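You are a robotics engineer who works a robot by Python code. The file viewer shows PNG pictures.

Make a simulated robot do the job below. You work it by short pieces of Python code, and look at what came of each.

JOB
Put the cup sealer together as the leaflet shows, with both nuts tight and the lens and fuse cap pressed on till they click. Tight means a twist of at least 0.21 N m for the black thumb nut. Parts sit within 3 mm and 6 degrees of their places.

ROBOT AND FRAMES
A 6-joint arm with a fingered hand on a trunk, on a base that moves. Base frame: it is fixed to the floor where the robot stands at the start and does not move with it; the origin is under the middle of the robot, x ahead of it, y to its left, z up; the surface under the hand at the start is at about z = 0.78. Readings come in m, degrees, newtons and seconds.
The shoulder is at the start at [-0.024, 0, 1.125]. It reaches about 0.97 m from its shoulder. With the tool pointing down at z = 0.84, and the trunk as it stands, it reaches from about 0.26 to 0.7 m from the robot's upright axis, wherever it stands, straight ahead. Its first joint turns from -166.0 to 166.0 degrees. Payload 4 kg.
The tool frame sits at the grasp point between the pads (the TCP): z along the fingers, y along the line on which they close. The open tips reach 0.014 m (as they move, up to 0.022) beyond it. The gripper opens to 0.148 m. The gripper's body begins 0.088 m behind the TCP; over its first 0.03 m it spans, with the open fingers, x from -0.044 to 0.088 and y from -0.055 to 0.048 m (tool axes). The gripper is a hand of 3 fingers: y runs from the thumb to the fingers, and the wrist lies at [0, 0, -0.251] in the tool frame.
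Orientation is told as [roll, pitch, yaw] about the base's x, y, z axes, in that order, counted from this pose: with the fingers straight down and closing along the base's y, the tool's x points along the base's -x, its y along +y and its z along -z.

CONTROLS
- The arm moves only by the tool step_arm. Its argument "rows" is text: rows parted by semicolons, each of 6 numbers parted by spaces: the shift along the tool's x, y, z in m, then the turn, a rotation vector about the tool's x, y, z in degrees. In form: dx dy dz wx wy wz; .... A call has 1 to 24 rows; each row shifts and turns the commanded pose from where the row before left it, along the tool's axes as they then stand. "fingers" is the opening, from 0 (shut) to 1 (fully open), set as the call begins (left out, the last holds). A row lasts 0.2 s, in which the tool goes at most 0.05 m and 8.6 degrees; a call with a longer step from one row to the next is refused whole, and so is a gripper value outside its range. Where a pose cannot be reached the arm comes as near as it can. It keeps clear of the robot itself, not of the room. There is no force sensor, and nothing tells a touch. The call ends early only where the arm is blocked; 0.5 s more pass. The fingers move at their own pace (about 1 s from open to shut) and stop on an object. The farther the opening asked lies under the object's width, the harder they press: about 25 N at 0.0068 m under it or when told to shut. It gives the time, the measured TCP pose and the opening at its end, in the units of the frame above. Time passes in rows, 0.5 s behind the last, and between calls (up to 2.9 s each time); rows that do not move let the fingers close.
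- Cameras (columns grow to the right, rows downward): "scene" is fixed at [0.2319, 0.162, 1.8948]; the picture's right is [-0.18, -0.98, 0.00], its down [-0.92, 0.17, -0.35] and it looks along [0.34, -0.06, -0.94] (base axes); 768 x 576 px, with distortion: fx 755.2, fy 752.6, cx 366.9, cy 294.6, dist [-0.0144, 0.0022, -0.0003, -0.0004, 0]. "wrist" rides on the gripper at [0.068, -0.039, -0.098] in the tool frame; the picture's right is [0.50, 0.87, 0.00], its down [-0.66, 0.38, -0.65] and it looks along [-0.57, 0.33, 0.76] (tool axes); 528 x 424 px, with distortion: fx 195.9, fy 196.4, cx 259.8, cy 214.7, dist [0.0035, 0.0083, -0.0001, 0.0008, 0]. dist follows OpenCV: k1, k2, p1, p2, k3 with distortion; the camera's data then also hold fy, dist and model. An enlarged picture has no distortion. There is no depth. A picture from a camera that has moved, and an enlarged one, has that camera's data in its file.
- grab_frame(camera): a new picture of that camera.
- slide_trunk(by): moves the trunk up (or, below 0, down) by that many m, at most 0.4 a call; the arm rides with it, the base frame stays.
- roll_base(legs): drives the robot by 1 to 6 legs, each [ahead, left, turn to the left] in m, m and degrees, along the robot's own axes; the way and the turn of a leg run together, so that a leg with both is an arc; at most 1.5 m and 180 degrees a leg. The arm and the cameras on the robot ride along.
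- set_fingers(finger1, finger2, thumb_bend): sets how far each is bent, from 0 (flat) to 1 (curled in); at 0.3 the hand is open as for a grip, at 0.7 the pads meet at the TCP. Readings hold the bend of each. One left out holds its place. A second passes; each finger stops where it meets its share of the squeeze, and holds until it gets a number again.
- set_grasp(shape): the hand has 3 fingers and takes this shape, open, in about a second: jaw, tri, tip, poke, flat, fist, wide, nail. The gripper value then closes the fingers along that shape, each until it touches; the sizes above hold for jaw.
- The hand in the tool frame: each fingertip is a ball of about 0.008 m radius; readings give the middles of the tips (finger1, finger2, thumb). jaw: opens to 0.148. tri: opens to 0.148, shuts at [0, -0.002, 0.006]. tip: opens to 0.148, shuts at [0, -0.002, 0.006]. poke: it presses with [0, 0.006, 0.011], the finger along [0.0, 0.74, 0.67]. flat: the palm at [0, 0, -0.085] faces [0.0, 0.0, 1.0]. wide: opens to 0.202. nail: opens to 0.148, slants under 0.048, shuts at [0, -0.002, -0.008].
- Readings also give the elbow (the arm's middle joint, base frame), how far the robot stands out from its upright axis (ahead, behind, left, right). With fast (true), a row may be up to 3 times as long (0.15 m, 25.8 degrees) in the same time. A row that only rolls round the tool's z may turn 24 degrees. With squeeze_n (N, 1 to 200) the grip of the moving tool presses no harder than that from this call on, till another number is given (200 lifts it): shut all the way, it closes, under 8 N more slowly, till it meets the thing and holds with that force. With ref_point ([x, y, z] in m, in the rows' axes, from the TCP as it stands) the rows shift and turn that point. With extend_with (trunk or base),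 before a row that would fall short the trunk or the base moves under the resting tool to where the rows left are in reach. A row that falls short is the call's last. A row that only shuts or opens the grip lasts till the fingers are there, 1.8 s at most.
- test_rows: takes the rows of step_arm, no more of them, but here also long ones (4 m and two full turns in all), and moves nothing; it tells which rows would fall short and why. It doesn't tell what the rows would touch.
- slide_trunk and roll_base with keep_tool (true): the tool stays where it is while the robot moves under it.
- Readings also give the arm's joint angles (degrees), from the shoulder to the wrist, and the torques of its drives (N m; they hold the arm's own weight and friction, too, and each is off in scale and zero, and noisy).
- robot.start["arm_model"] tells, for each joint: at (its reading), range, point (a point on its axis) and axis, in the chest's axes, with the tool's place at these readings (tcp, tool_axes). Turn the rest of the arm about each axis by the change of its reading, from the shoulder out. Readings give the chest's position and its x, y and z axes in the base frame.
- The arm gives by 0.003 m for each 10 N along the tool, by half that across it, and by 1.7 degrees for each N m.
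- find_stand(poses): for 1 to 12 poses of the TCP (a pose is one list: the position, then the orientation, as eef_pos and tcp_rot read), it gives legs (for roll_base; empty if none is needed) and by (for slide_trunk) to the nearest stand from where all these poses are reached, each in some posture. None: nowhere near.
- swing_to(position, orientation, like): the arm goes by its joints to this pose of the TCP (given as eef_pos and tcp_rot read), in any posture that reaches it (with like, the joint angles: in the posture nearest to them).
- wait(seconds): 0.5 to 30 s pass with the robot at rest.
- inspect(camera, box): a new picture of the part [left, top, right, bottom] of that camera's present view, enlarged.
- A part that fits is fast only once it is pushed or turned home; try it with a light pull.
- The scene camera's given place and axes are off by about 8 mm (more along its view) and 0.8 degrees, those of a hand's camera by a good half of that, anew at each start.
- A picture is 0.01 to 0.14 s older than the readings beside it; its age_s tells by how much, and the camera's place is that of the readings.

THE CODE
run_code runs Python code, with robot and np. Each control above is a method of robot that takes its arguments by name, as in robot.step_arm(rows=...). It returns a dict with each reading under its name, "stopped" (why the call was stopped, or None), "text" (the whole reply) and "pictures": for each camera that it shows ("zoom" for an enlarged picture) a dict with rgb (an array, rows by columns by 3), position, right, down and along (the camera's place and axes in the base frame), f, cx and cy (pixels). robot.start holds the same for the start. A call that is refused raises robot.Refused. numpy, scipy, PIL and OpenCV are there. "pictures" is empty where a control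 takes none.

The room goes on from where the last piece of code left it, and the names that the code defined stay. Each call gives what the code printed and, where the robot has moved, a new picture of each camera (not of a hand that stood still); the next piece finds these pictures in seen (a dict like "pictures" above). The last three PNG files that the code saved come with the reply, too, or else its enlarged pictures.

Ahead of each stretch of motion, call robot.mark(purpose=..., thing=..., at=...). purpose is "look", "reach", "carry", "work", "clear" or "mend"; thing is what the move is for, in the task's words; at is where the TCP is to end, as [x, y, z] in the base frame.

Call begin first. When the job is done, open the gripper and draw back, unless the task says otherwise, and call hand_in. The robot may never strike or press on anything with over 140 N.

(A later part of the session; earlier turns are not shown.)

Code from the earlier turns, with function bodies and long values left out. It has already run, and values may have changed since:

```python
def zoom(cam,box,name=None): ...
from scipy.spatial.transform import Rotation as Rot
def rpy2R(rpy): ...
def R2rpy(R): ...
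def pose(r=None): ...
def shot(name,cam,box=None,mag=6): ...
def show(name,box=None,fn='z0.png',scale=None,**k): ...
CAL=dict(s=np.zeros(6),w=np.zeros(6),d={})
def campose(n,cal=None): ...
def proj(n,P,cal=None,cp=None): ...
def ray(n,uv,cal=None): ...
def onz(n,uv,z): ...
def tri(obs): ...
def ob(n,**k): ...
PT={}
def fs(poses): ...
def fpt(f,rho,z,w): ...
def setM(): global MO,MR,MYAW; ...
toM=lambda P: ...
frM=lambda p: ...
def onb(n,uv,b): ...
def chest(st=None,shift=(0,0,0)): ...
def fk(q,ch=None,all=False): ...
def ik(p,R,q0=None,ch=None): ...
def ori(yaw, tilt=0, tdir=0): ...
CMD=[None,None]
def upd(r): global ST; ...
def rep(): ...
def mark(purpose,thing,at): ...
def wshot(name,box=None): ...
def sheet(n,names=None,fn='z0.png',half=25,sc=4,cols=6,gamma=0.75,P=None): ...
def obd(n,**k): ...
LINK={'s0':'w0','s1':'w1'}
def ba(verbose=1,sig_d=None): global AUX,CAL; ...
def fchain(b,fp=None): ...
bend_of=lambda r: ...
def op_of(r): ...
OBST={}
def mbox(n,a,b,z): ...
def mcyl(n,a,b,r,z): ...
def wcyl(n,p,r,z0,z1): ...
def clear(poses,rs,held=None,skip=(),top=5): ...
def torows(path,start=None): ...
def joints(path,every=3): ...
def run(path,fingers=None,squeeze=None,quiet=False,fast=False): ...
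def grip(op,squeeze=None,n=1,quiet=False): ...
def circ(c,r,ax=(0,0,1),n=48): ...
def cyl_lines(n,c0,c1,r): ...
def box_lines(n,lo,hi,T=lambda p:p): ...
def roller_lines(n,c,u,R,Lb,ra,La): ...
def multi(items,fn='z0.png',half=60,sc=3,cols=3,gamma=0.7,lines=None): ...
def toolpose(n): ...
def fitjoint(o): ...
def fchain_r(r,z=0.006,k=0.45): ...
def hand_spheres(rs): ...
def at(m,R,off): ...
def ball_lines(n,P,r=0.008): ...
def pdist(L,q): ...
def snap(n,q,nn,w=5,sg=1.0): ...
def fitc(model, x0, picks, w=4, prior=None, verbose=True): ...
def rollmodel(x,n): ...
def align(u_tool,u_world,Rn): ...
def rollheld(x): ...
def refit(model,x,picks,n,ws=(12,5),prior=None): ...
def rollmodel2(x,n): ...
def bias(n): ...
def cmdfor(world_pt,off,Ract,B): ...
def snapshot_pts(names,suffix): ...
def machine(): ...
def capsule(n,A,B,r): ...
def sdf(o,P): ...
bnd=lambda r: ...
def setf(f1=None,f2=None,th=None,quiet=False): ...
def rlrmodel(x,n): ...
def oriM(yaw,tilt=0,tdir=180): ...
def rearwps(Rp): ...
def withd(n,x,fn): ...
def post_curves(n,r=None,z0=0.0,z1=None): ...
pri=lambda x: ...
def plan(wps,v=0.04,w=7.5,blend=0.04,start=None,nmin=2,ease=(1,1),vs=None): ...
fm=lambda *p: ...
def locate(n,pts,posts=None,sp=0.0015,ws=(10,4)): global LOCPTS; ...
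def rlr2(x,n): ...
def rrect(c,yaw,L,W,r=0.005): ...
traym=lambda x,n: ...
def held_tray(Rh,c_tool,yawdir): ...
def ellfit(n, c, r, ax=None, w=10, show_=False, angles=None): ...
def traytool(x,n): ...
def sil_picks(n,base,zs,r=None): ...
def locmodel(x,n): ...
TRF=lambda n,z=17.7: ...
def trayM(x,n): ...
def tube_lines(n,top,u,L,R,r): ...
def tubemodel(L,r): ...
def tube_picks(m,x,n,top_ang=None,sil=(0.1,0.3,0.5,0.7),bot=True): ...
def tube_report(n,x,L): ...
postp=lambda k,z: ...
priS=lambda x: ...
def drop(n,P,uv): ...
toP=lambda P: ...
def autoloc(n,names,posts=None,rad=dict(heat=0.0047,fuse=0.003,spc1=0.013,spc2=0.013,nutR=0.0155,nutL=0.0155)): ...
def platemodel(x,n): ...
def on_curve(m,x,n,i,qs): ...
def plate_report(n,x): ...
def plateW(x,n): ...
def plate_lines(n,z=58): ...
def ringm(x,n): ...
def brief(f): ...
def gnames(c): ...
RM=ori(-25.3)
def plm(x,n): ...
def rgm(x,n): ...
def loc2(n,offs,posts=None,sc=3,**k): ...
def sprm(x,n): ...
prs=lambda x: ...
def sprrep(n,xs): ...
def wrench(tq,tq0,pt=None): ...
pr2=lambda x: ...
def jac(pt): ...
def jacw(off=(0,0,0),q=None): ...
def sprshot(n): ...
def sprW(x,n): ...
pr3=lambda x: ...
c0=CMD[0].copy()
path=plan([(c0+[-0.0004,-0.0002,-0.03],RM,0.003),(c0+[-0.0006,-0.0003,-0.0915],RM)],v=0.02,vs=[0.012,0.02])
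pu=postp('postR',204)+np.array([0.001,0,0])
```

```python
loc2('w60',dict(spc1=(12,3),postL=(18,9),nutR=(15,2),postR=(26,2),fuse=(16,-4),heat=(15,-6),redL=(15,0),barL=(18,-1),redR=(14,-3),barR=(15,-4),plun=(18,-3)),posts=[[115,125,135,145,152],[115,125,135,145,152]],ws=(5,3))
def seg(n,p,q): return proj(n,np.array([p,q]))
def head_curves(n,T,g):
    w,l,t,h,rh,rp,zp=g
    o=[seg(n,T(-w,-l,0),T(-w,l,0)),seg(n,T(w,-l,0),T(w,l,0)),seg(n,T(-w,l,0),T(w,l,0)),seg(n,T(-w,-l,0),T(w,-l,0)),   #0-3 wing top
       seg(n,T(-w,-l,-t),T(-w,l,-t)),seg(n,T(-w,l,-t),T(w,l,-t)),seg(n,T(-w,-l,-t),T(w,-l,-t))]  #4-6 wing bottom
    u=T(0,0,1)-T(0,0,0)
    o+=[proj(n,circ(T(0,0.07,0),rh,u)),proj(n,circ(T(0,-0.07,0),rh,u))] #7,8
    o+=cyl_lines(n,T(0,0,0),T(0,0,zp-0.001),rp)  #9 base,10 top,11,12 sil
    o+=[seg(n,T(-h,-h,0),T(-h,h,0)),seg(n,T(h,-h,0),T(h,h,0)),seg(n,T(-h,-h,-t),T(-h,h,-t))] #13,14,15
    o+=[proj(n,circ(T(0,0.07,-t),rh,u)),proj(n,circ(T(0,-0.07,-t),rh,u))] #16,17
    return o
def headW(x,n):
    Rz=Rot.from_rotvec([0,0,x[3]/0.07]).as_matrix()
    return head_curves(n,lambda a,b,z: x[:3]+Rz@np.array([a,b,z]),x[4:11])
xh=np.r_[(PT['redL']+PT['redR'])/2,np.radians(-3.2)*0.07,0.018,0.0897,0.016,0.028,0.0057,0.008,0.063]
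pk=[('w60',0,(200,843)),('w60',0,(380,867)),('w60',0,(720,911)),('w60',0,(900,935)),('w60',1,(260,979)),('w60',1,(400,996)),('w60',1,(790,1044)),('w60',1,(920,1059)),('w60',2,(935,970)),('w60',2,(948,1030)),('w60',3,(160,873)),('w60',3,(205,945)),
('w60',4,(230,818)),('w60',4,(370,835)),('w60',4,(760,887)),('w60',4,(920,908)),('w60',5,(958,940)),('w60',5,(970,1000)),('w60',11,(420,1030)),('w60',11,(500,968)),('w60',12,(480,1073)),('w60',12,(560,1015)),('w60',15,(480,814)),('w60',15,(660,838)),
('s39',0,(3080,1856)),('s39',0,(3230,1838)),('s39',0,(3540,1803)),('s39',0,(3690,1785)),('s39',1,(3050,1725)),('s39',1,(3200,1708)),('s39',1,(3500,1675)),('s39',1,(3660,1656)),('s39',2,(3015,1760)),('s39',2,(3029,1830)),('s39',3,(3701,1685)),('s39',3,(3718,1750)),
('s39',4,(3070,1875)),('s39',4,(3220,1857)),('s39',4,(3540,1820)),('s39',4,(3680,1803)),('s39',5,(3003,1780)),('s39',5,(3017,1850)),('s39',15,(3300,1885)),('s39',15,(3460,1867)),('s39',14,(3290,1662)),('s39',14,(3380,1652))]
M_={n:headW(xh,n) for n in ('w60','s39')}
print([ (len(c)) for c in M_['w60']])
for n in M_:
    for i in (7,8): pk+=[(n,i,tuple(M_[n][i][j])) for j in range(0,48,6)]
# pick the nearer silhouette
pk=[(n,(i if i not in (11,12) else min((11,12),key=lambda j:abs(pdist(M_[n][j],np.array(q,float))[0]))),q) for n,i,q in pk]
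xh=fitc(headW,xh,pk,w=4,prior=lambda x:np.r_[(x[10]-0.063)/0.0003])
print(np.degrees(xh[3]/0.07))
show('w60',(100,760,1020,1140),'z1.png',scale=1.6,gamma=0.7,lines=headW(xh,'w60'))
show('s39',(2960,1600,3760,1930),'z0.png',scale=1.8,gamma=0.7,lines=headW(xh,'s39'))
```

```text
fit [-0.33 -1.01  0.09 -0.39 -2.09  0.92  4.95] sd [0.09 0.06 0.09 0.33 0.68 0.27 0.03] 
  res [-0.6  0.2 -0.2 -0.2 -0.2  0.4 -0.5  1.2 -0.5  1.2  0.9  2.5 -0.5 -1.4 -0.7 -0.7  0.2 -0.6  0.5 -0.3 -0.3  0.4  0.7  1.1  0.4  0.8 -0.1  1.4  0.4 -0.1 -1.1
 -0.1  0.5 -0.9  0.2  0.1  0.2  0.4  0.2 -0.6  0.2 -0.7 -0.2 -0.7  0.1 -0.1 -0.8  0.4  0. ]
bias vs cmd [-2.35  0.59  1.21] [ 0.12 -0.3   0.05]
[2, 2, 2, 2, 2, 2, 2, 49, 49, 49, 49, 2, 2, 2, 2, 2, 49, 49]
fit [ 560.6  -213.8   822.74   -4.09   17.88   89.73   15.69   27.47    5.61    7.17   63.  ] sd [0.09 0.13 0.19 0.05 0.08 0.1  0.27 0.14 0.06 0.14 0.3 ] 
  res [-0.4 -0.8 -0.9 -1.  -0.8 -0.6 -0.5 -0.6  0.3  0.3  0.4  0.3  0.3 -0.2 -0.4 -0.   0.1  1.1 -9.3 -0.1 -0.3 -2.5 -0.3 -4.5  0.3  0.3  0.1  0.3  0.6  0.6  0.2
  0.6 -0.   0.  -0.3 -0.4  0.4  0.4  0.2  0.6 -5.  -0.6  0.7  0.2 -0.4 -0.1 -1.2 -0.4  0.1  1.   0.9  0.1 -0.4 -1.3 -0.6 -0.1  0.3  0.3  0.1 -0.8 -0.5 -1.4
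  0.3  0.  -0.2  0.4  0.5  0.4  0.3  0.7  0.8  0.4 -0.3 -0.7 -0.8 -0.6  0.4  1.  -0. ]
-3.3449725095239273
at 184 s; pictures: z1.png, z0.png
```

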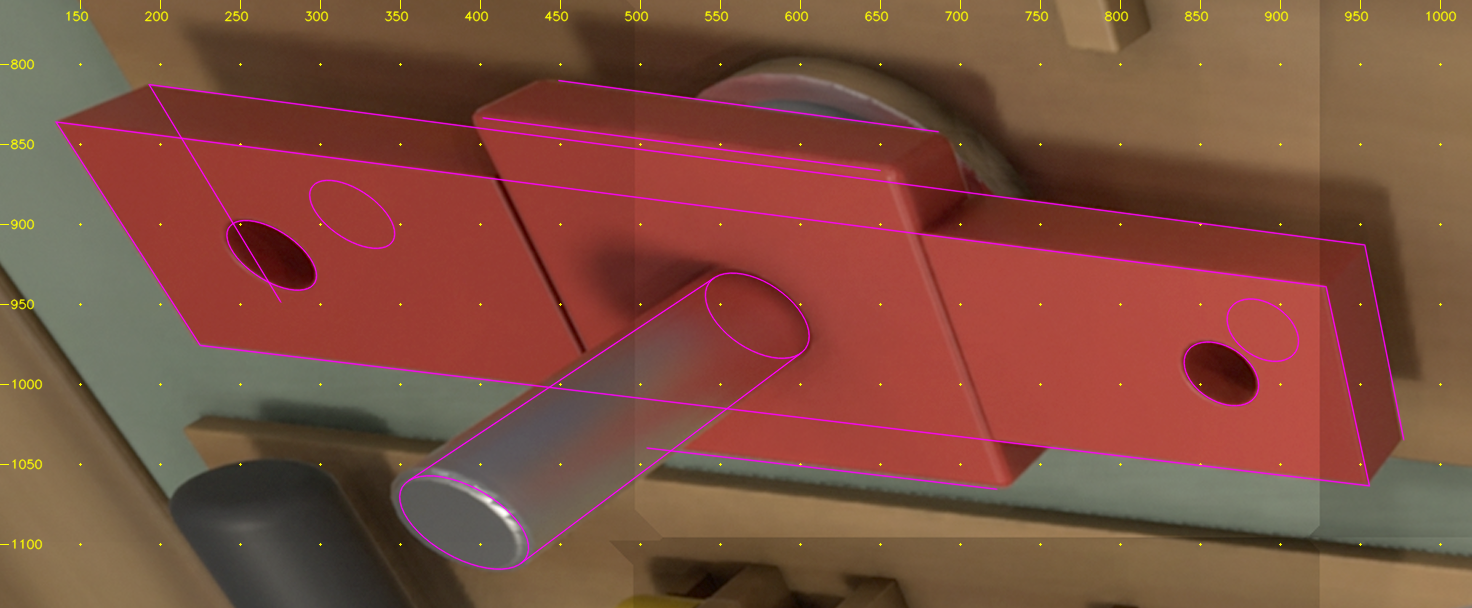

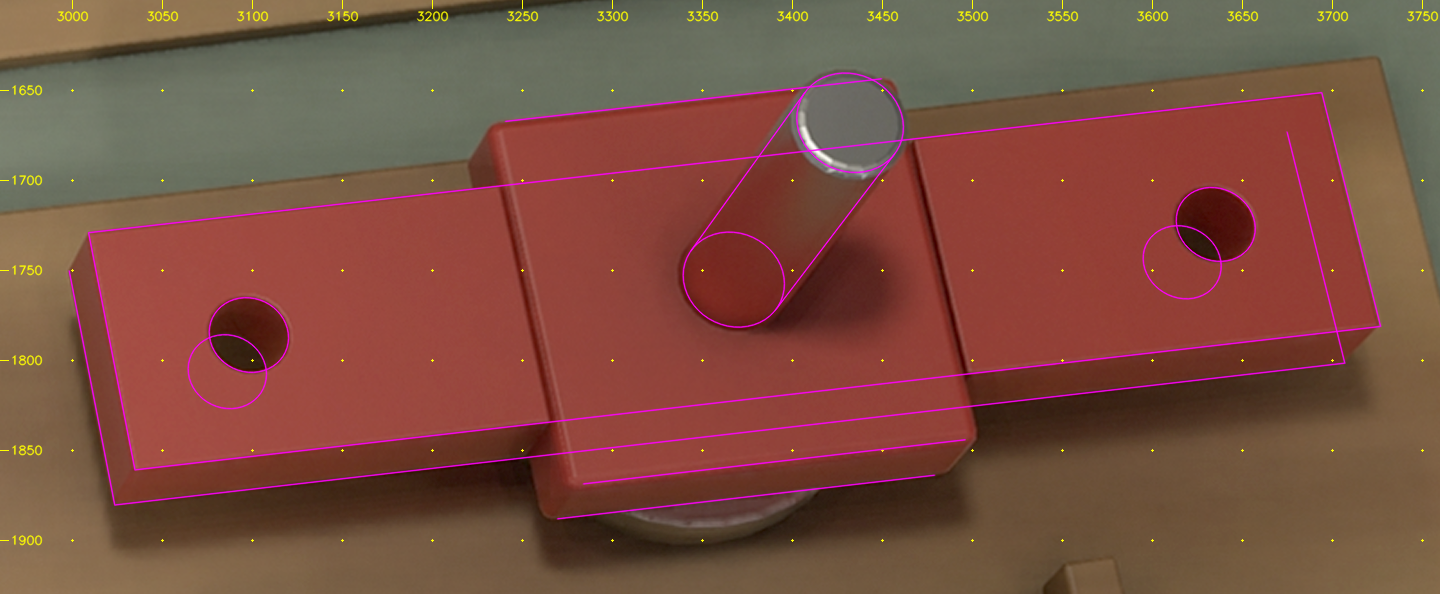

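```python
GH=np.array([0.0179,0.0897,0.0158,0.0276,0.00565,0.008,0.063])
hy=np.degrees(xh[3]/0.07); Rh=ori(-30+hy)
pg=xh[:3]+[0.0008,0,0.018+0.006]
wps=[(np.array([0.535,-0.11,1.005]),Rh,0.08),(pg+[0,0,0.095],Rh,0.04),(pg+[0,0,0.045],Rh,0.01),(pg,Rh)]
path=plan(wps,v=0.042,vs=[0.042,0.042,0.035,0.022])
print(len(path)); clear(path,0.024,top=5); joints(path)
mark('reach','red head',pg)
run(path)
wshot('w61')
show('w61',(700,600,2450,1700),'z1.png',scale=0.85,gamma=0.7,lines=headW(np.r_[xh[:4],GH],'w61'))
```

```text
12
clear: [('plunger', np.float64(7.0), 'th2', 9), ('postR', np.float64(14.8), 'f12', 0), ('beam', np.float64(44.8), 'f21', 0), ('table', np.float64(47.4), 'f12', 11), ('legR', np.float64(57.5), 'f22', 0)]
12 rows; q end [ 23.  41.  94.   5.  38. -83.] min [ -2.  12.  94.  -0.  38. -83.] max [ 23.  41. 114.   5.  49. -62.] maxstep [5. 4. 3. 1. 3. 3.] err 0.0
t=187.2 p=[ 0.5597 -0.2159  0.8469] rot=[0.1, 0.2, -33.2] gap=0.0332 bend=[0.62, 0.61, 0.61] stop=None
   err mm=[-1.7 -2.1  0.2] deg=[0.19 0.11 0.14]
   q=[23.4, 41.2, 0.0, 93.8, 5.0, 38.3, -83.9] tq=[2.0, -22.06, -0.29, -5.02, -0.02, -0.18, -0.21]
   tips=[[0.0218, 0.0126, 0.0064], [-0.0211, 0.0121, 0.0058], [0.0002, -0.024, 0.0058]] chest=[0.0275, -0.0013, 1.1299]
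w61 mount as told [ 0.0694 -0.0397 -0.0971] [-0.06  0.01  0.01]
at 187 s; pictures: scene, wrist, z1.png
```

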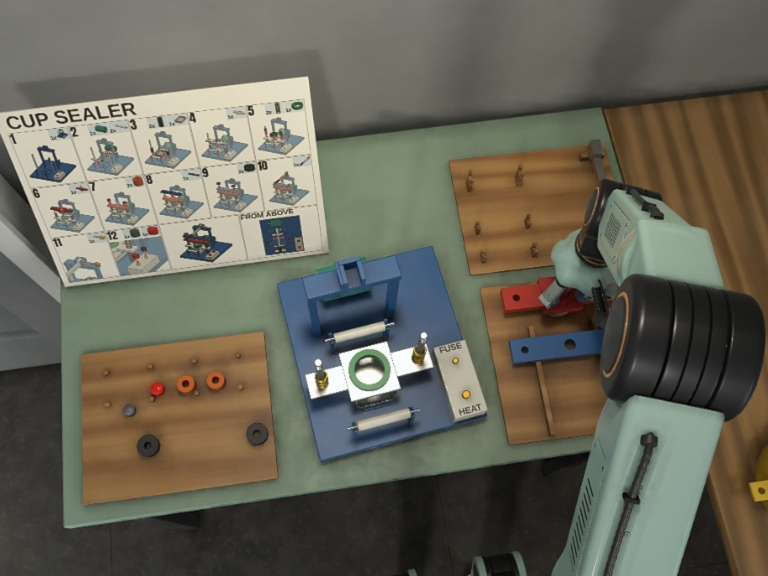

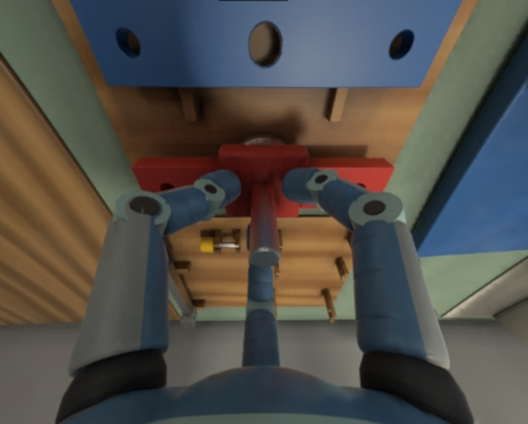

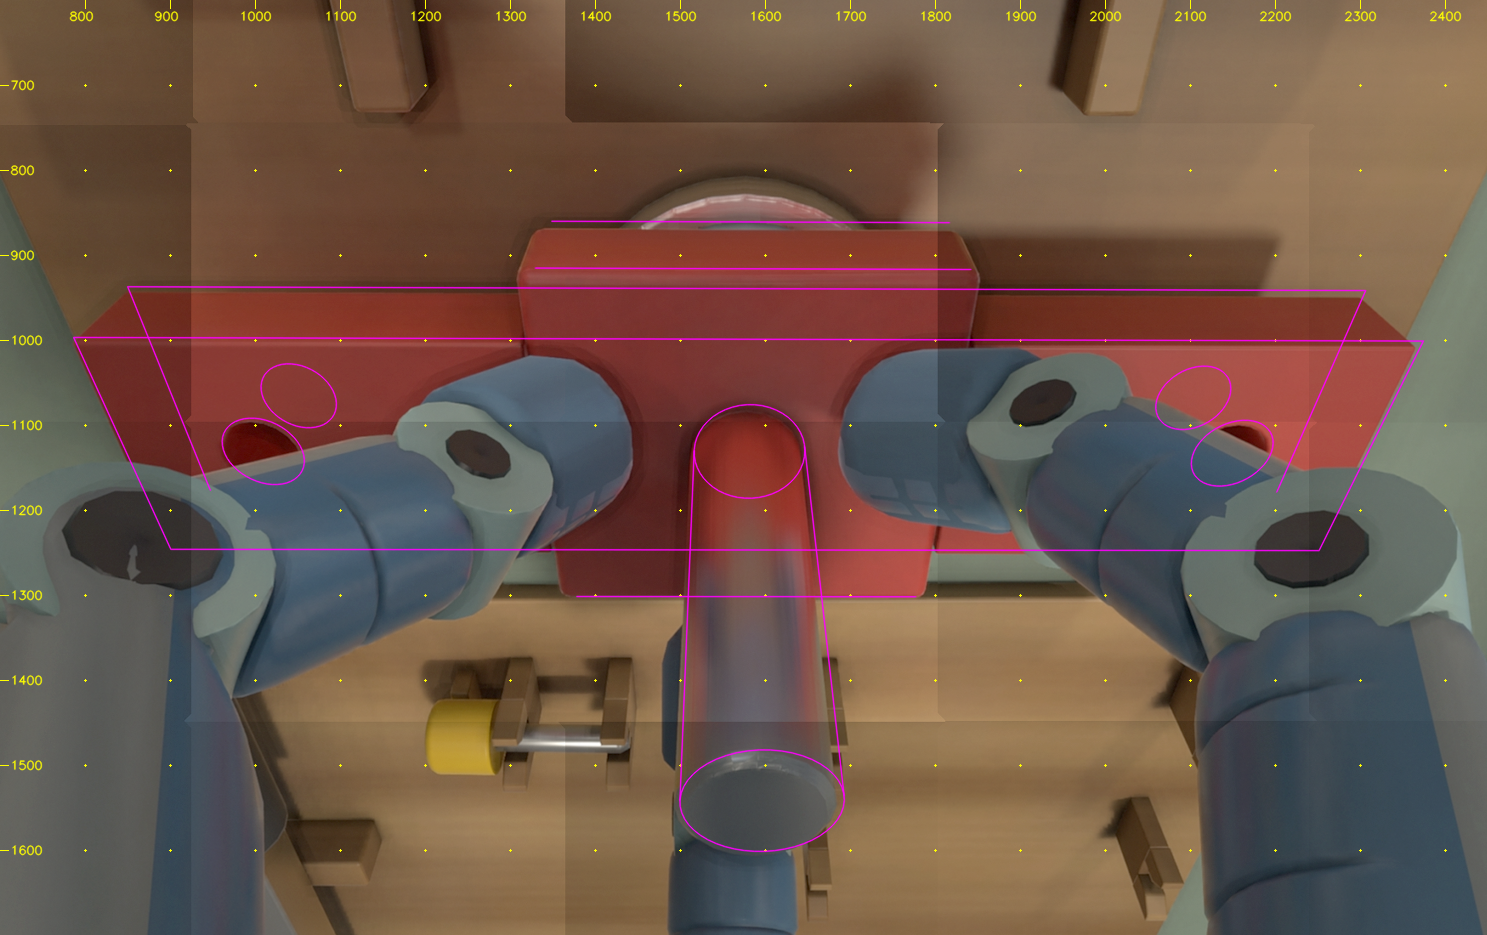

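```python
RT0=ori(-30).T   # head axes (a,b,z) in tool coordinates when aligned
def headT(x,n,g=None):
    tp,tR=toolpose(n)
    Rx=RT0@Rot.from_rotvec(x[3:6]/0.07).as_matrix()
    return head_curves(n,lambda a,b,z: tp+tR@(RT0@x[:3]+Rx@np.array([a,b,z])),GH if g is None else g)
pk=[(0,(900,1003)),(0,(1200,1004)),(0,(1950,1007)),(0,(2280,1008)),(4,(900,943)),(4,(1250,944)),(4,(1950,948)),(4,(2250,950)),(3,(810,1055)),(3,(835,1115)),(2,(2340,1060)),(2,(2310,1130)),(1,(1330,1251)),(1,(1850,1251)),(15,(1400,869)),(15,(1750,871)),(14,(1420,1302)),(14,(1740,1303)),(11,(1512,1250)),(11,(1505,1450)),(12,(1652,1250)),(12,(1672,1450)),(7,(2160,1101)),(8,(995,1096)),(8,(963,1120))]
x0_=np.array([0.002,0.002,-0.024,0,0,0]); M_=headT(x0_,'w61')
pk=[('w61',(i if i not in (11,12) else min((11,12),key=lambda j:abs(pdist(M_[j],np.array(q,float))[0]))),q) for i,q in pk]
xht=fitc(lambda x,n:headT(x[:6],n,np.r_[GH[:5],x[6],GH[6]]),np.r_[x0_,0.0078],pk,w=3)
GH[5]=xht[6]; xht=xht[:6]
show('w61',(700,750,2450,1700),'z1.png',scale=0.85,gamma=0.7,lines=headT(xht,'w61'))
```

```text
fit [  1.76   1.79 -24.31  -0.38   0.11  -0.27   7.58] sd [0.09 0.06 0.12 0.08 0.38 0.08 0.08] 
  res [ 2.1 -2.5 -1.1 -1.   0.2 -0.2  0.3  1.6  0.5  1.   0.3 -1.2 -0.8 -0.4  0.9  0.8 -4.7  0.2  2.2 -0.9 -0.4  0.4 -0.5  1.2 -2.2]
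at 187 s; pictures: z1.png
```

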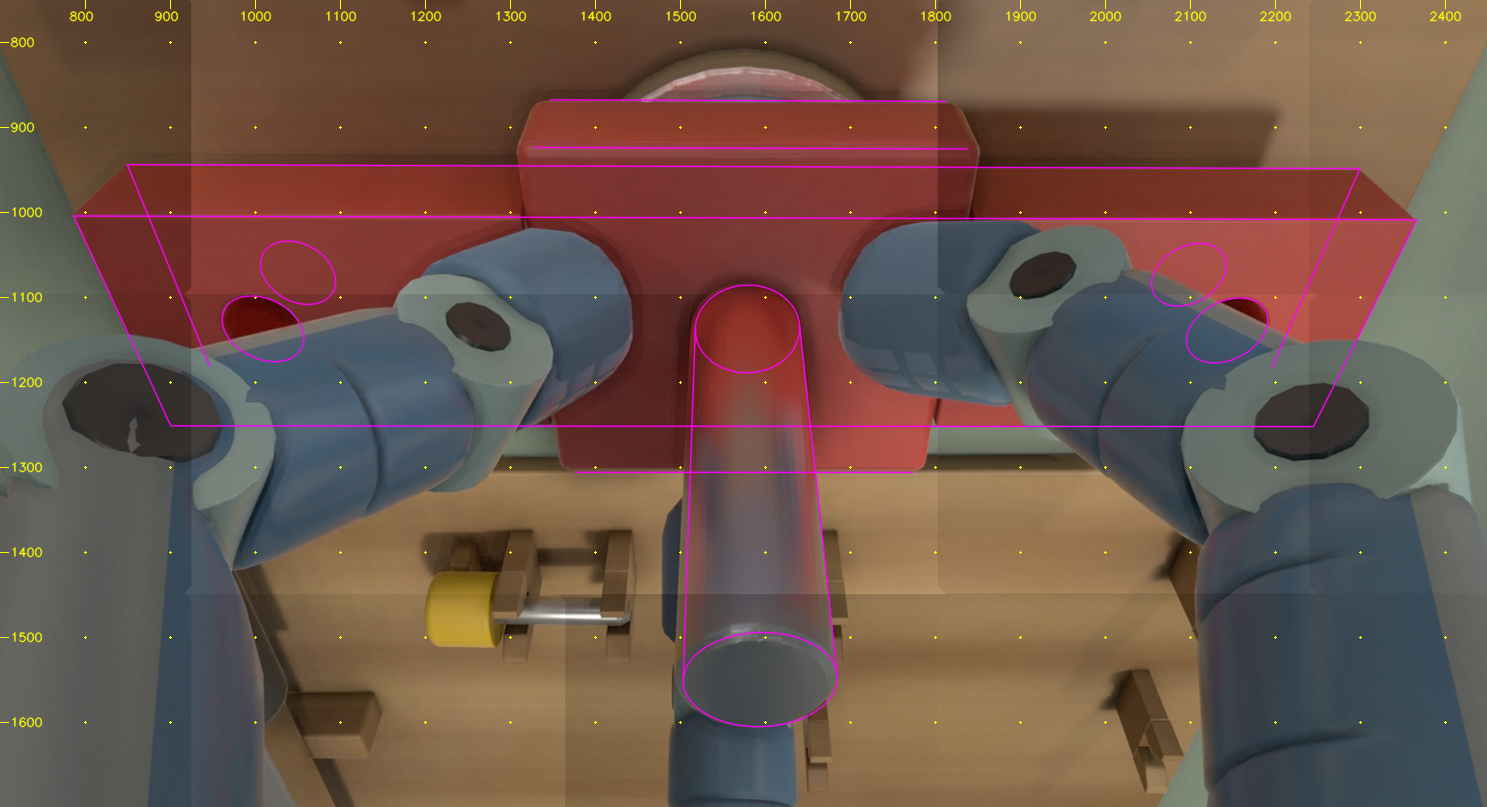

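```python
Rz=Rot.from_euler('z',hy,degrees=True).as_matrix()
run(plan([(CMD[0]+Rz@np.array([0.0015,0.0011,0.013]),Rh)],v=0.01),quiet=True)
grip(0,squeeze=20)
wshot('w62',box=(90,60,440,330))
xht2=np.array([0,0,-0.0373,0,0,-0.00027])
show('w62',(700,750,2450,1700),'z1.png',scale=0.85,gamma=0.7,lines=headT(xht2,'w62'))
```

```text
t=190.3 p=[ 0.5621 -0.2133  0.8581] rot=[0.1, 0.2, -33.2] gap=0.014 bend=[0.68, 0.69, 0.66] stop=None
   err mm=[-0.9 -0.5 -1.6] deg=[0.19 0.11 0.14]
   q=[23.2, 39.9, 0.0, 93.8, 4.9, 39.5, -83.5] tq=[1.81, -23.89, -0.39, -6.16, -0.02, -0.16, -0.24]
   tips=[[0.0106, 0.0055, 0.0048], [-0.0108, 0.0062, 0.0045], [0.0005, -0.0139, 0.0044]] chest=[0.0276, -0.0013, 1.1299]
w62 mount as told [ 0.0706 -0.0399 -0.0981] [ 0.11 -0.05 -0.05]
at 190 s; pictures: scene, wrist, z1.png
```

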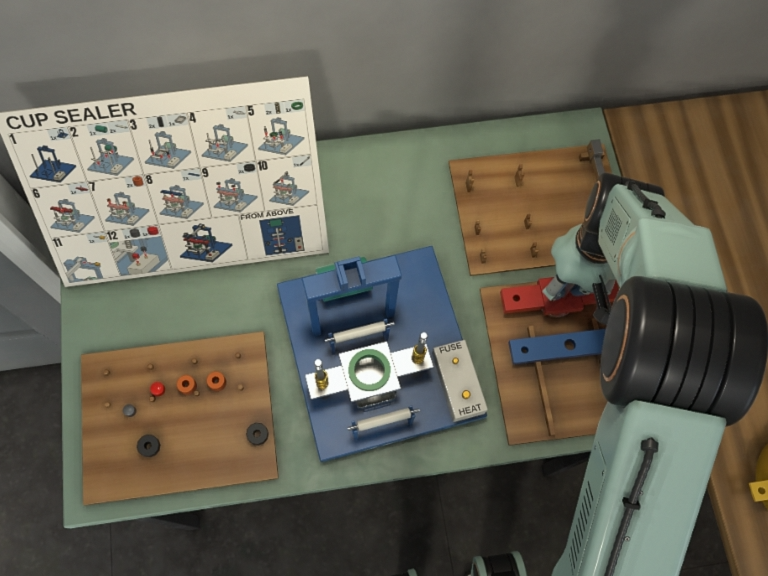

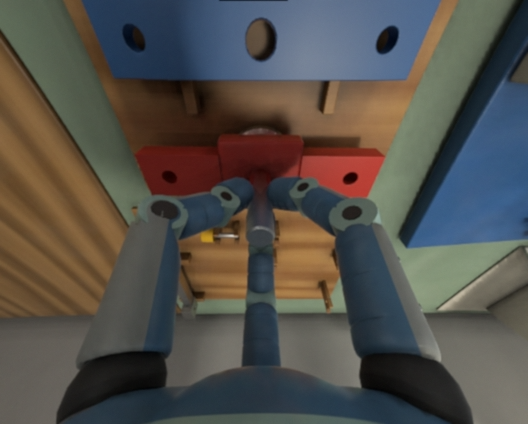

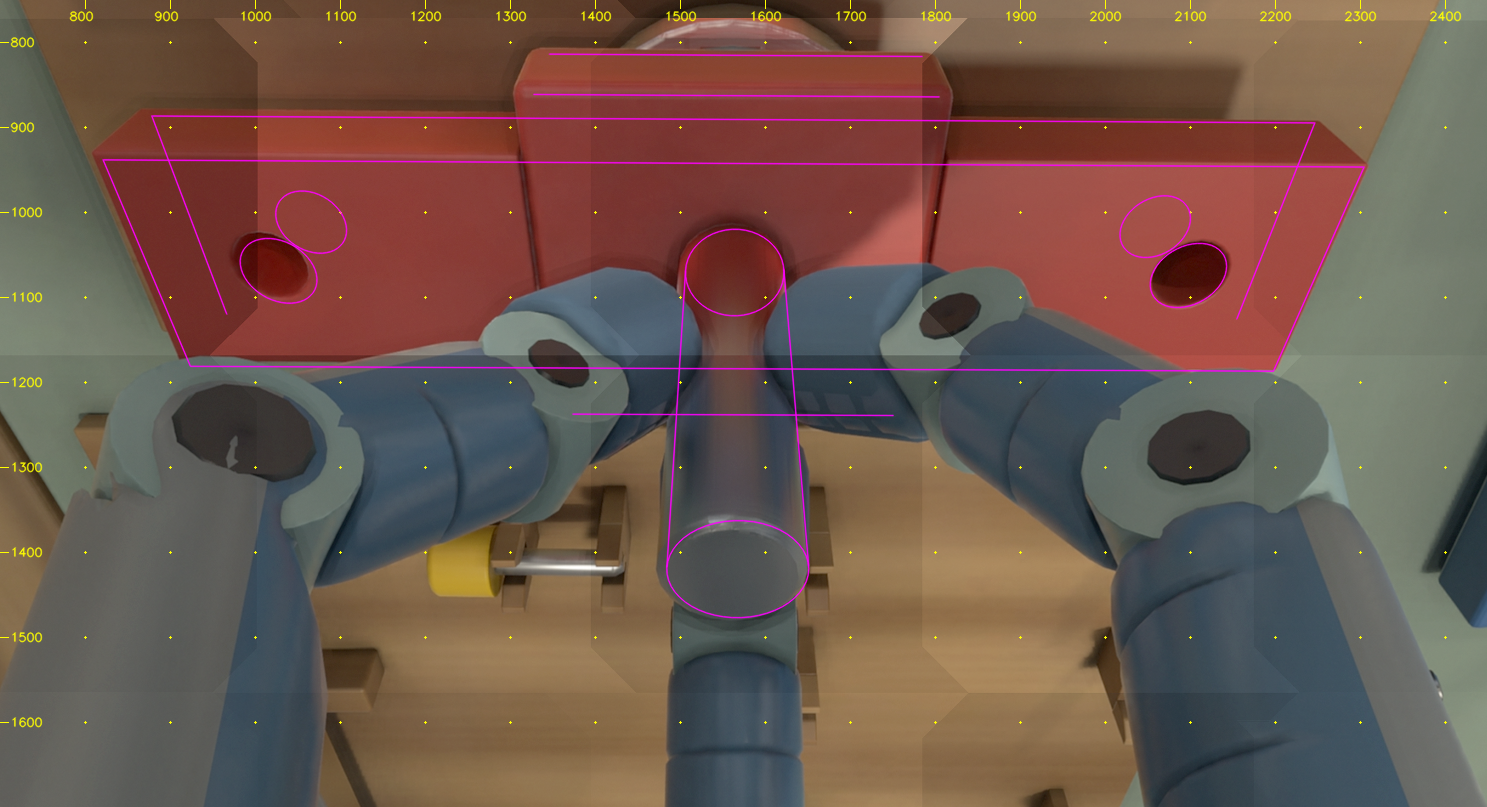

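```python
OBST.pop('plunger',None)
hp=[[a,b,-0.0365-0.008,0.008] for a in(-0.01,0.01) for b in np.linspace(-0.082,0.082,12)]+[[a,b,-0.0365-0.029,0.008] for a in (-0.02,0,0.02) for b in (-0.02,0,0.02)]+[[a,b,-0.0445,0.008] for a in (-0.02,0.02) for b in (-0.02,0.02)]
heldH=np.array([np.r_[RT0@np.array(h[:3]),h[3]] for h in hp])
pe=fm(0,0,236)+np.array([0.0014,-0.0002,0])
wps=[(CMD[0]+[0,0,0.03],Rh,0.005),(CMD[0]+[-0.015,0.005,0.15],Rh,0.06),(np.array([0.487,-0.09,1.072]),RM,0.06),(pe+[0,0,0.036],RM,0.022),(pe,RM)]
path=plan(wps,v=0.036,vs=[0.015,0.036,0.04,0.036,0.015])
print(len(path)); clear(path,0.013,held=heldH,top=5); joints(path)
```

```text
18
clear: [('table', np.float64(7.3), 'held', 0), ('postR', np.float64(8.5), 'held', 17), ('postL', np.float64(8.5), 'held', 17), ('clevis', np.float64(53.5), 'f21', 17), ('beam', np.float64(53.6), 'held', 16)]
18 rows; q end [-14.   9. 112.  -2.  51. -49.] min [-14.   5.  94.  -2.  40. -83.] max [ 23.  39. 112.   5.  56. -49.] maxstep [5. 5. 4. 1. 4. 5.] err 0.0
at 190 s; pictures: none, as the robot has not moved
```

```python
mark('carry','red head',fm(0,0,157))
run(path)
wshot('w63'); shot('s63','scene',box=(250,230,500,470)); LINK['s63']='w63'
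show('w63',(700,600,2450,1700),'z1.png',scale=0.85,gamma=0.7,lines=headT(xht2,'w63'))
sheet('w63',['spc1','spc2','nutR','nutL','fuse','heat','barL','barC','bsnl','lens'],'z0.png',half=50,sc=3,cols=4)
```

```text
t=194.4 p=[0.4829 0.0988 1.0385] rot=[0.2, 0.2, -25.5] gap=0.0141 bend=[0.68, 0.69, 0.66] stop=None
   err mm=[-0.9 -0.1  2.4] deg=[ 0.27  0.09 -0.2 ]
   q=[-13.7, 9.0, 0.0, 112.0, -1.9, 51.7, -49.8] tq=[0.11, -16.17, -0.31, -6.76, -0.08, -0.09, -0.28]
   tips=[[0.0106, 0.0055, 0.0048], [-0.0102, 0.005, 0.0042], [0.0005, -0.0139, 0.0044]] chest=[0.0276, -0.0012, 1.1299]
w63 mount as told [ 0.0702 -0.04   -0.0979] [ 0.02  0.13 -0.  ]
at 194 s; pictures: scene, wrist, z1.png, z0.png
```

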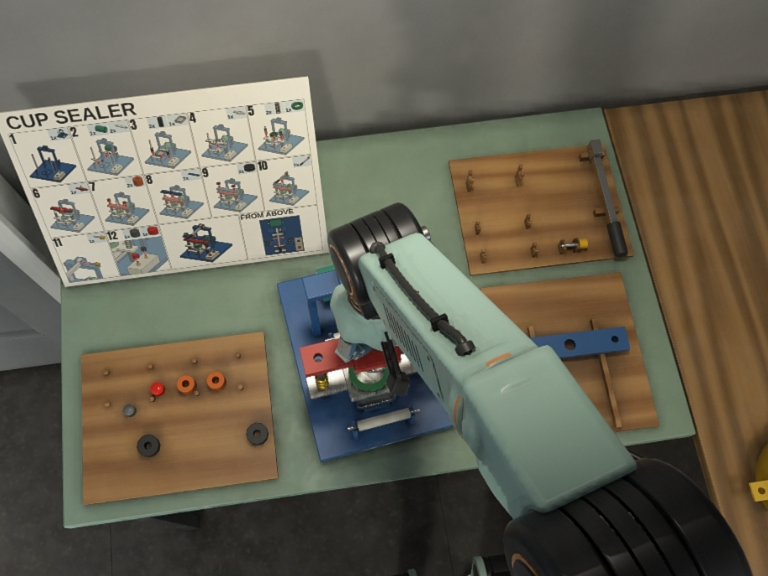

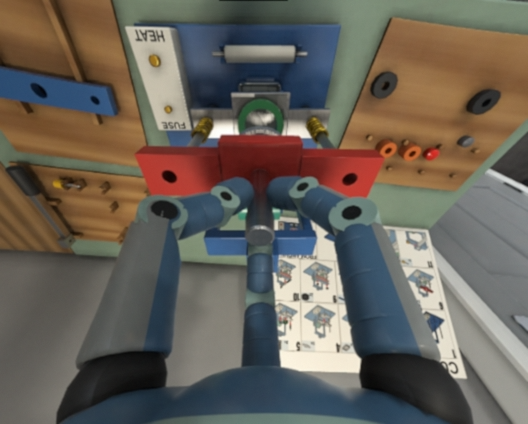

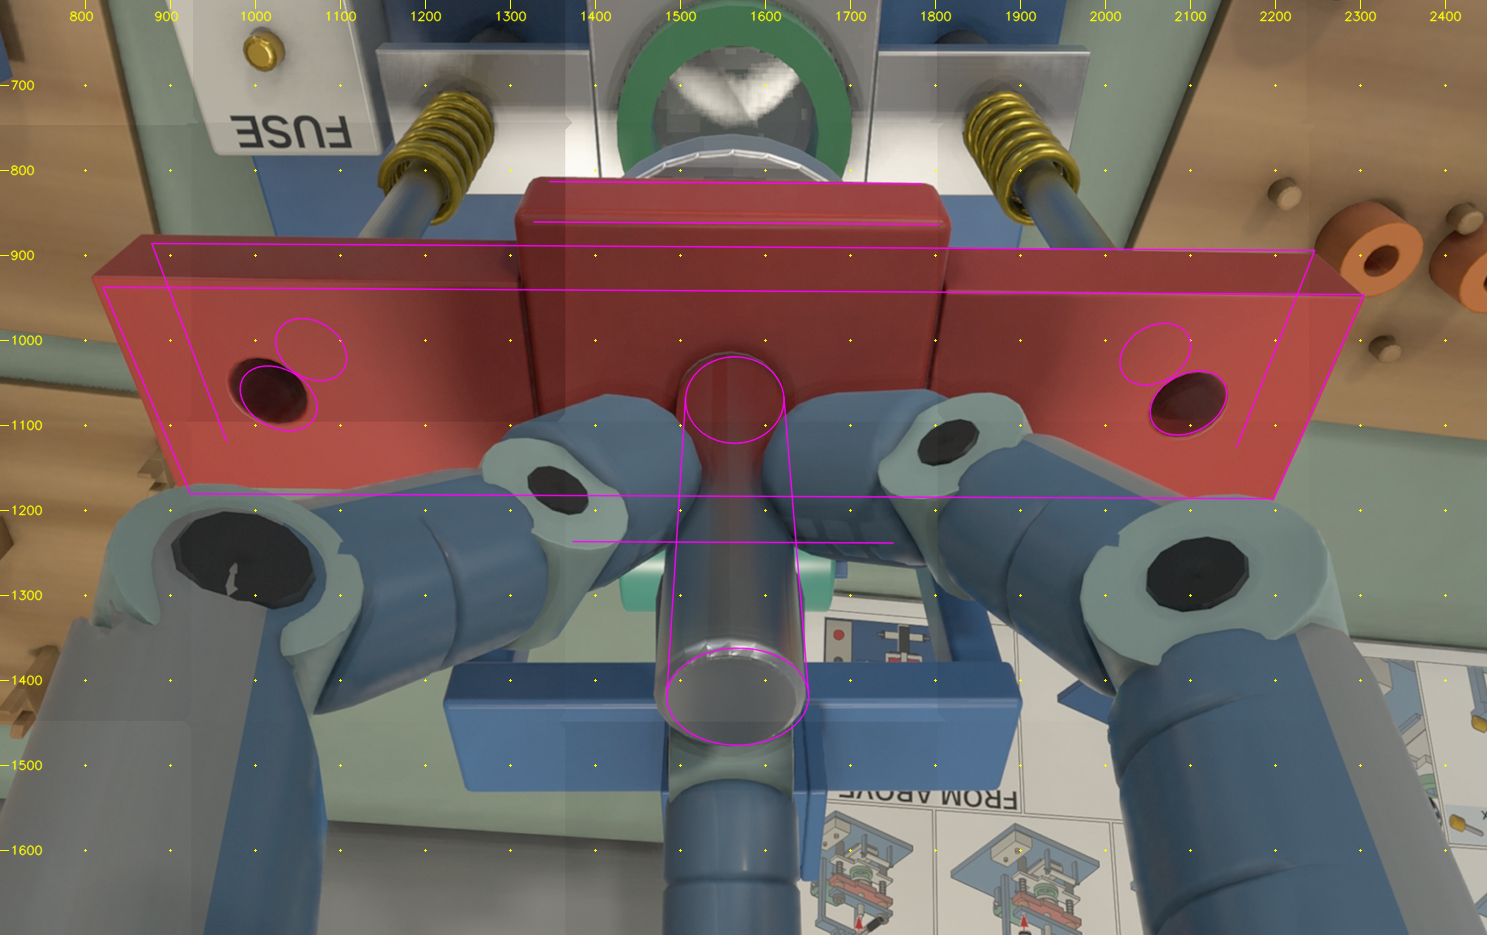

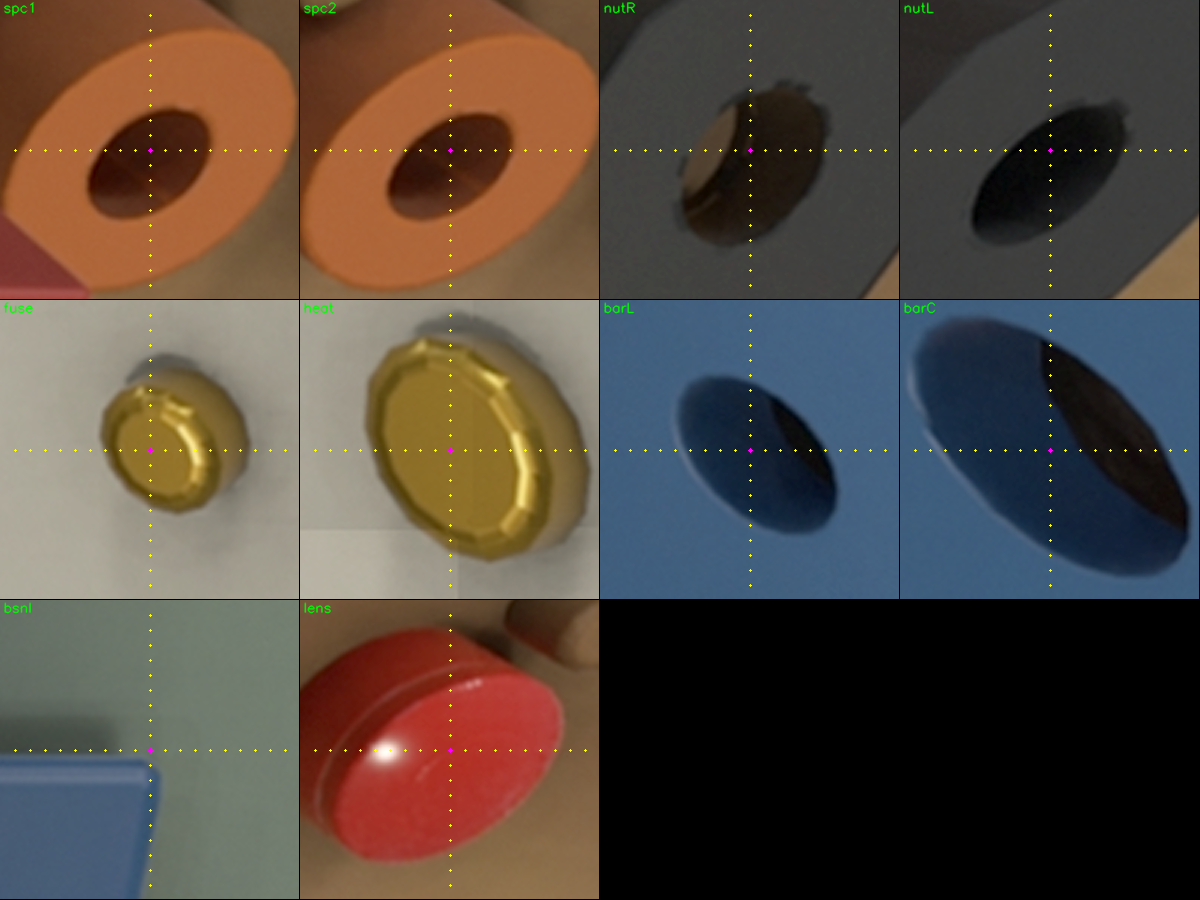

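```python
sheet('w63',['gnr','gnl','gfr','gfl'],'z0.png',half=50,sc=3,cols=4)
loc2('w63',dict(spc1=(-1,14),spc2=(0,16),nutR=(3,17),nutL=(-2,24),fuse=(4,3),heat=(1,3),barL=(7,5),barC=(1,-3),lens=(-2,17)),posts=[[113,118,123,128],[113,118,123,128]],ws=(5,3))
def headfit(n,x,extra=(),ws=(12,4),skip=()):
    M_=headT(x,n); pk=[]
    def along(i,ts): 
        for t in ts: pk.append((i,tuple(M_[i][0]*(1-t)+M_[i][-1]*t)))
    along(0,(0.04,0.12,0.2,0.28,0.72,0.8,0.88,0.96)); along(4,(0.04,0.12,0.2,0.27,0.73,0.8,0.88,0.96)); along(2,(0.15,0.45,0.75)); along(3,(0.15,0.45,0.75)); along(15,(0.1,0.5,0.9))
    for i in (7,8): pk+=[(i,tuple(M_[i][j])) for j in range(0,48,4)]
    along(11,(0.85,0.92)); along(12,(0.85,0.92))
    pk=[p for p in pk if p[0] not in skip]
    return refit(headT,x,pk+list(extra),n,ws=ws)[0]
xht3=headfit('w63',np.array([-0.001,-0.0006,-0.0365,0,0,-0.001]))
def headrep(n,x):
    tp,tR=toolpose(n); Rx=RT0@Rot.from_rotvec(x[3:6]/0.07).as_matrix()
    T=lambda a,b,z: toM(tp+tR@(RT0@x[:3]+Rx@np.array([a,b,z])))*1e3
    print('L top',T(0,0.07,0).round(2),'L bot',T(0,0.07,-GH[2]).round(2),'R top',T(0,-0.07,0).round(2),'R bot',T(0,-0.07,-GH[2]).round(2),'rot',np.degrees(Rot.from_matrix(MR.T@tR@Rx).as_rotvec()).round(2))
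headrep('w63',xht3)
show('w63',(700,700,2450,1550),'z1.png',scale=0.85,gamma=0.7,lines=headT(xht3,'w63')+post_curves('w63'))
show('s63',(1750,2020,2200,2380),'z2.png',scale=2.5,gamma=0.7,lines=headT(xht3,'s63')+post_curves('s63'))
```

```text
fit [-1.14 -0.19 -0.47 -0.87 -2.27  2.73  4.99] sd [0.15 0.09 0.14 0.37 0.85 0.32 0.03] 
  res [-0.1  0.1 -0.2 -0.2  0.4  0.2  0.1 -0.1  0.3  0.9  1.6  1.6 -1.3 -1.1  0.1  0.2 -0.3 -0.3  1.   0.  -0.2  0.  -0.5  0.5 -0.5  0.5  0.3 -0.9  0.3 -0.2  0.3
  0.1  0.3 -2.9 -0.8 -0.1 -0.3 -0.3 -0.9  1.   0.7]
bias vs cmd [-2.04 -0.32  1.96] [ 0.22 -0.03 -0.04]
fit [ -1.13  -0.68 -36.05   0.15  -1.76  -0.96] sd [0.04 0.05 0.06 0.08 0.24 0.05] 
  res [-0.   0.2  0.2  0.2  0.2  0.4  0.4  0.4 -0.2  0.  -0.2 -0.3 -0.3 -1.  -0.3 -0.3 -1.1 -0.   1.   1.3  0.2 -0.1  1.   1.   1.   0.5  0.7 -0.6 -0.4 -0.3  0.2
  0.3  0.3  0.1 -1.2 -1.5  0.   0.2 -0.1 -0.3 -0.1 -0.4 -1.1  0.7  0.  -2.2 -1.7 -0.2  0.6  3.1  4.1 -3.6 -2.9]
L top [ -0.77  68.99 202.33] L bot [ -0.36  69.08 186.54] R top [ -2.79 -71.   201.47] R bot [ -2.38 -70.91 185.68] rot [ 0.34 -1.49 -0.83]
at 194 s; pictures: z0.png, z1.png, z2.png
```

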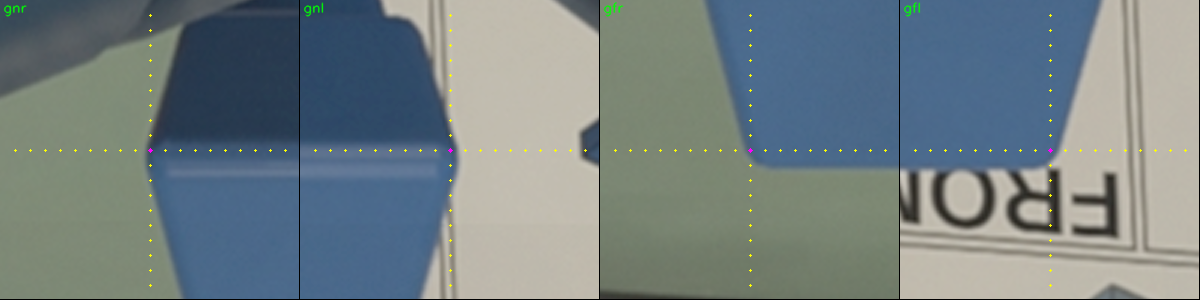

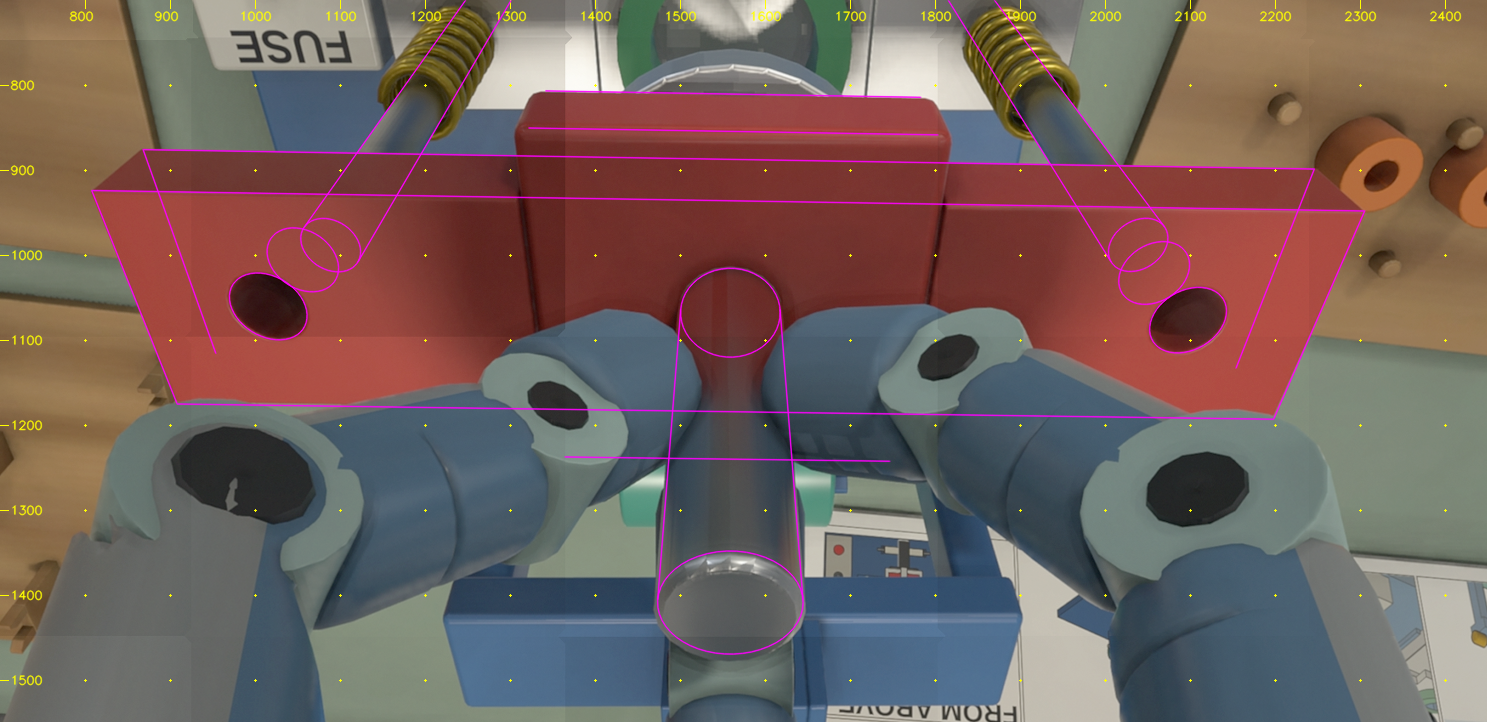

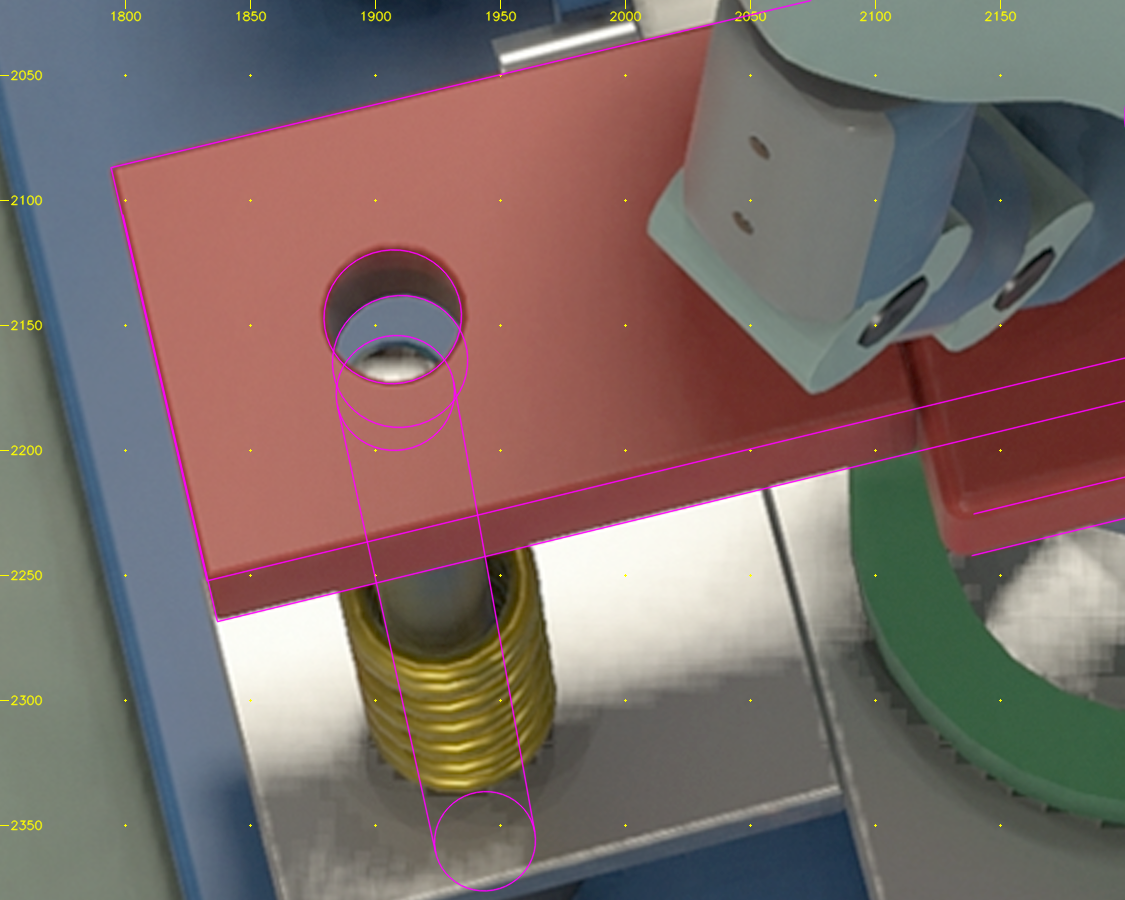

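```python
def headfit(n,x,extra=(),ws=(12,4),skip=(),tilt=(-0.3,0.1)):
    M_=headT(x,n); pk=[]
    def along(i,ts): 
        for t in ts: pk.append((i,tuple(M_[i][0]*(1-t)+M_[i][-1]*t)))
    along(0,(0.04,0.12,0.2,0.28,0.72,0.8,0.88,0.96)); along(4,(0.04,0.12,0.2,0.27,0.73,0.8,0.88,0.96)); along(2,(0.15,0.45,0.75)); along(3,(0.15,0.45,0.75)); along(15,(0.1,0.5,0.9))
    for i in (7,8): pk+=[(i,tuple(M_[i][j])) for j in range(0,48,4)]
    pk=[p for p in pk if p[0] not in skip]
    pr=None if tilt is None else (lambda x: np.r_[(np.degrees(x[4]/0.07)-tilt[0])/tilt[1]*np.ones(3)])
    return refit(headT,x,pk+list(extra),n,ws=ws,prior=pr)[0]
xht3=headfit('w63',xht3,ws=(4,3))
headrep('w63',xht3)
show('w63',(1400,1000,1750,1550),'z1.png',scale=1.6,gamma=0.7,lines=headT(xht3,'w63'))
show('s63',(1750,2020,2200,2380),'z2.png',scale=2.5,gamma=0.7,lines=headT(xht3,'s63')+post_curves('s63'))
```

```text
fit [ -1.1   -0.64 -36.1    0.11  -0.44  -0.99] sd [0.04 0.11 0.06 0.18 0.07 0.09] 
  res [-1.5 -1.  -1.  -1.  -1.  -1.  -1.  -0.7  1.1  1.   0.8  1.   1.   0.   0.8  0.8 -0.2  0.  -0.2  0.5  0.2  0.7  2.   1.8  2.   0.7  0.7 -0.5 -0.   0.   0.3
  0.3 -0.2  0.  -0.8 -1.   0.5 -0.2  0.  -0.   0.2 -0.  -0.8  1.   0.2 -1.8 -1.5 -0.5  0.3 -0.6 -0.6 -0.6]
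L top [ -0.7   69.02 202.22] L bot [ -0.59  69.1  186.42] R top [ -2.78 -70.96 201.48] R bot [ -2.67 -70.88 185.68] rot [ 0.3  -0.41 -0.85]
at 194 s; pictures: z1.png, z2.png
```

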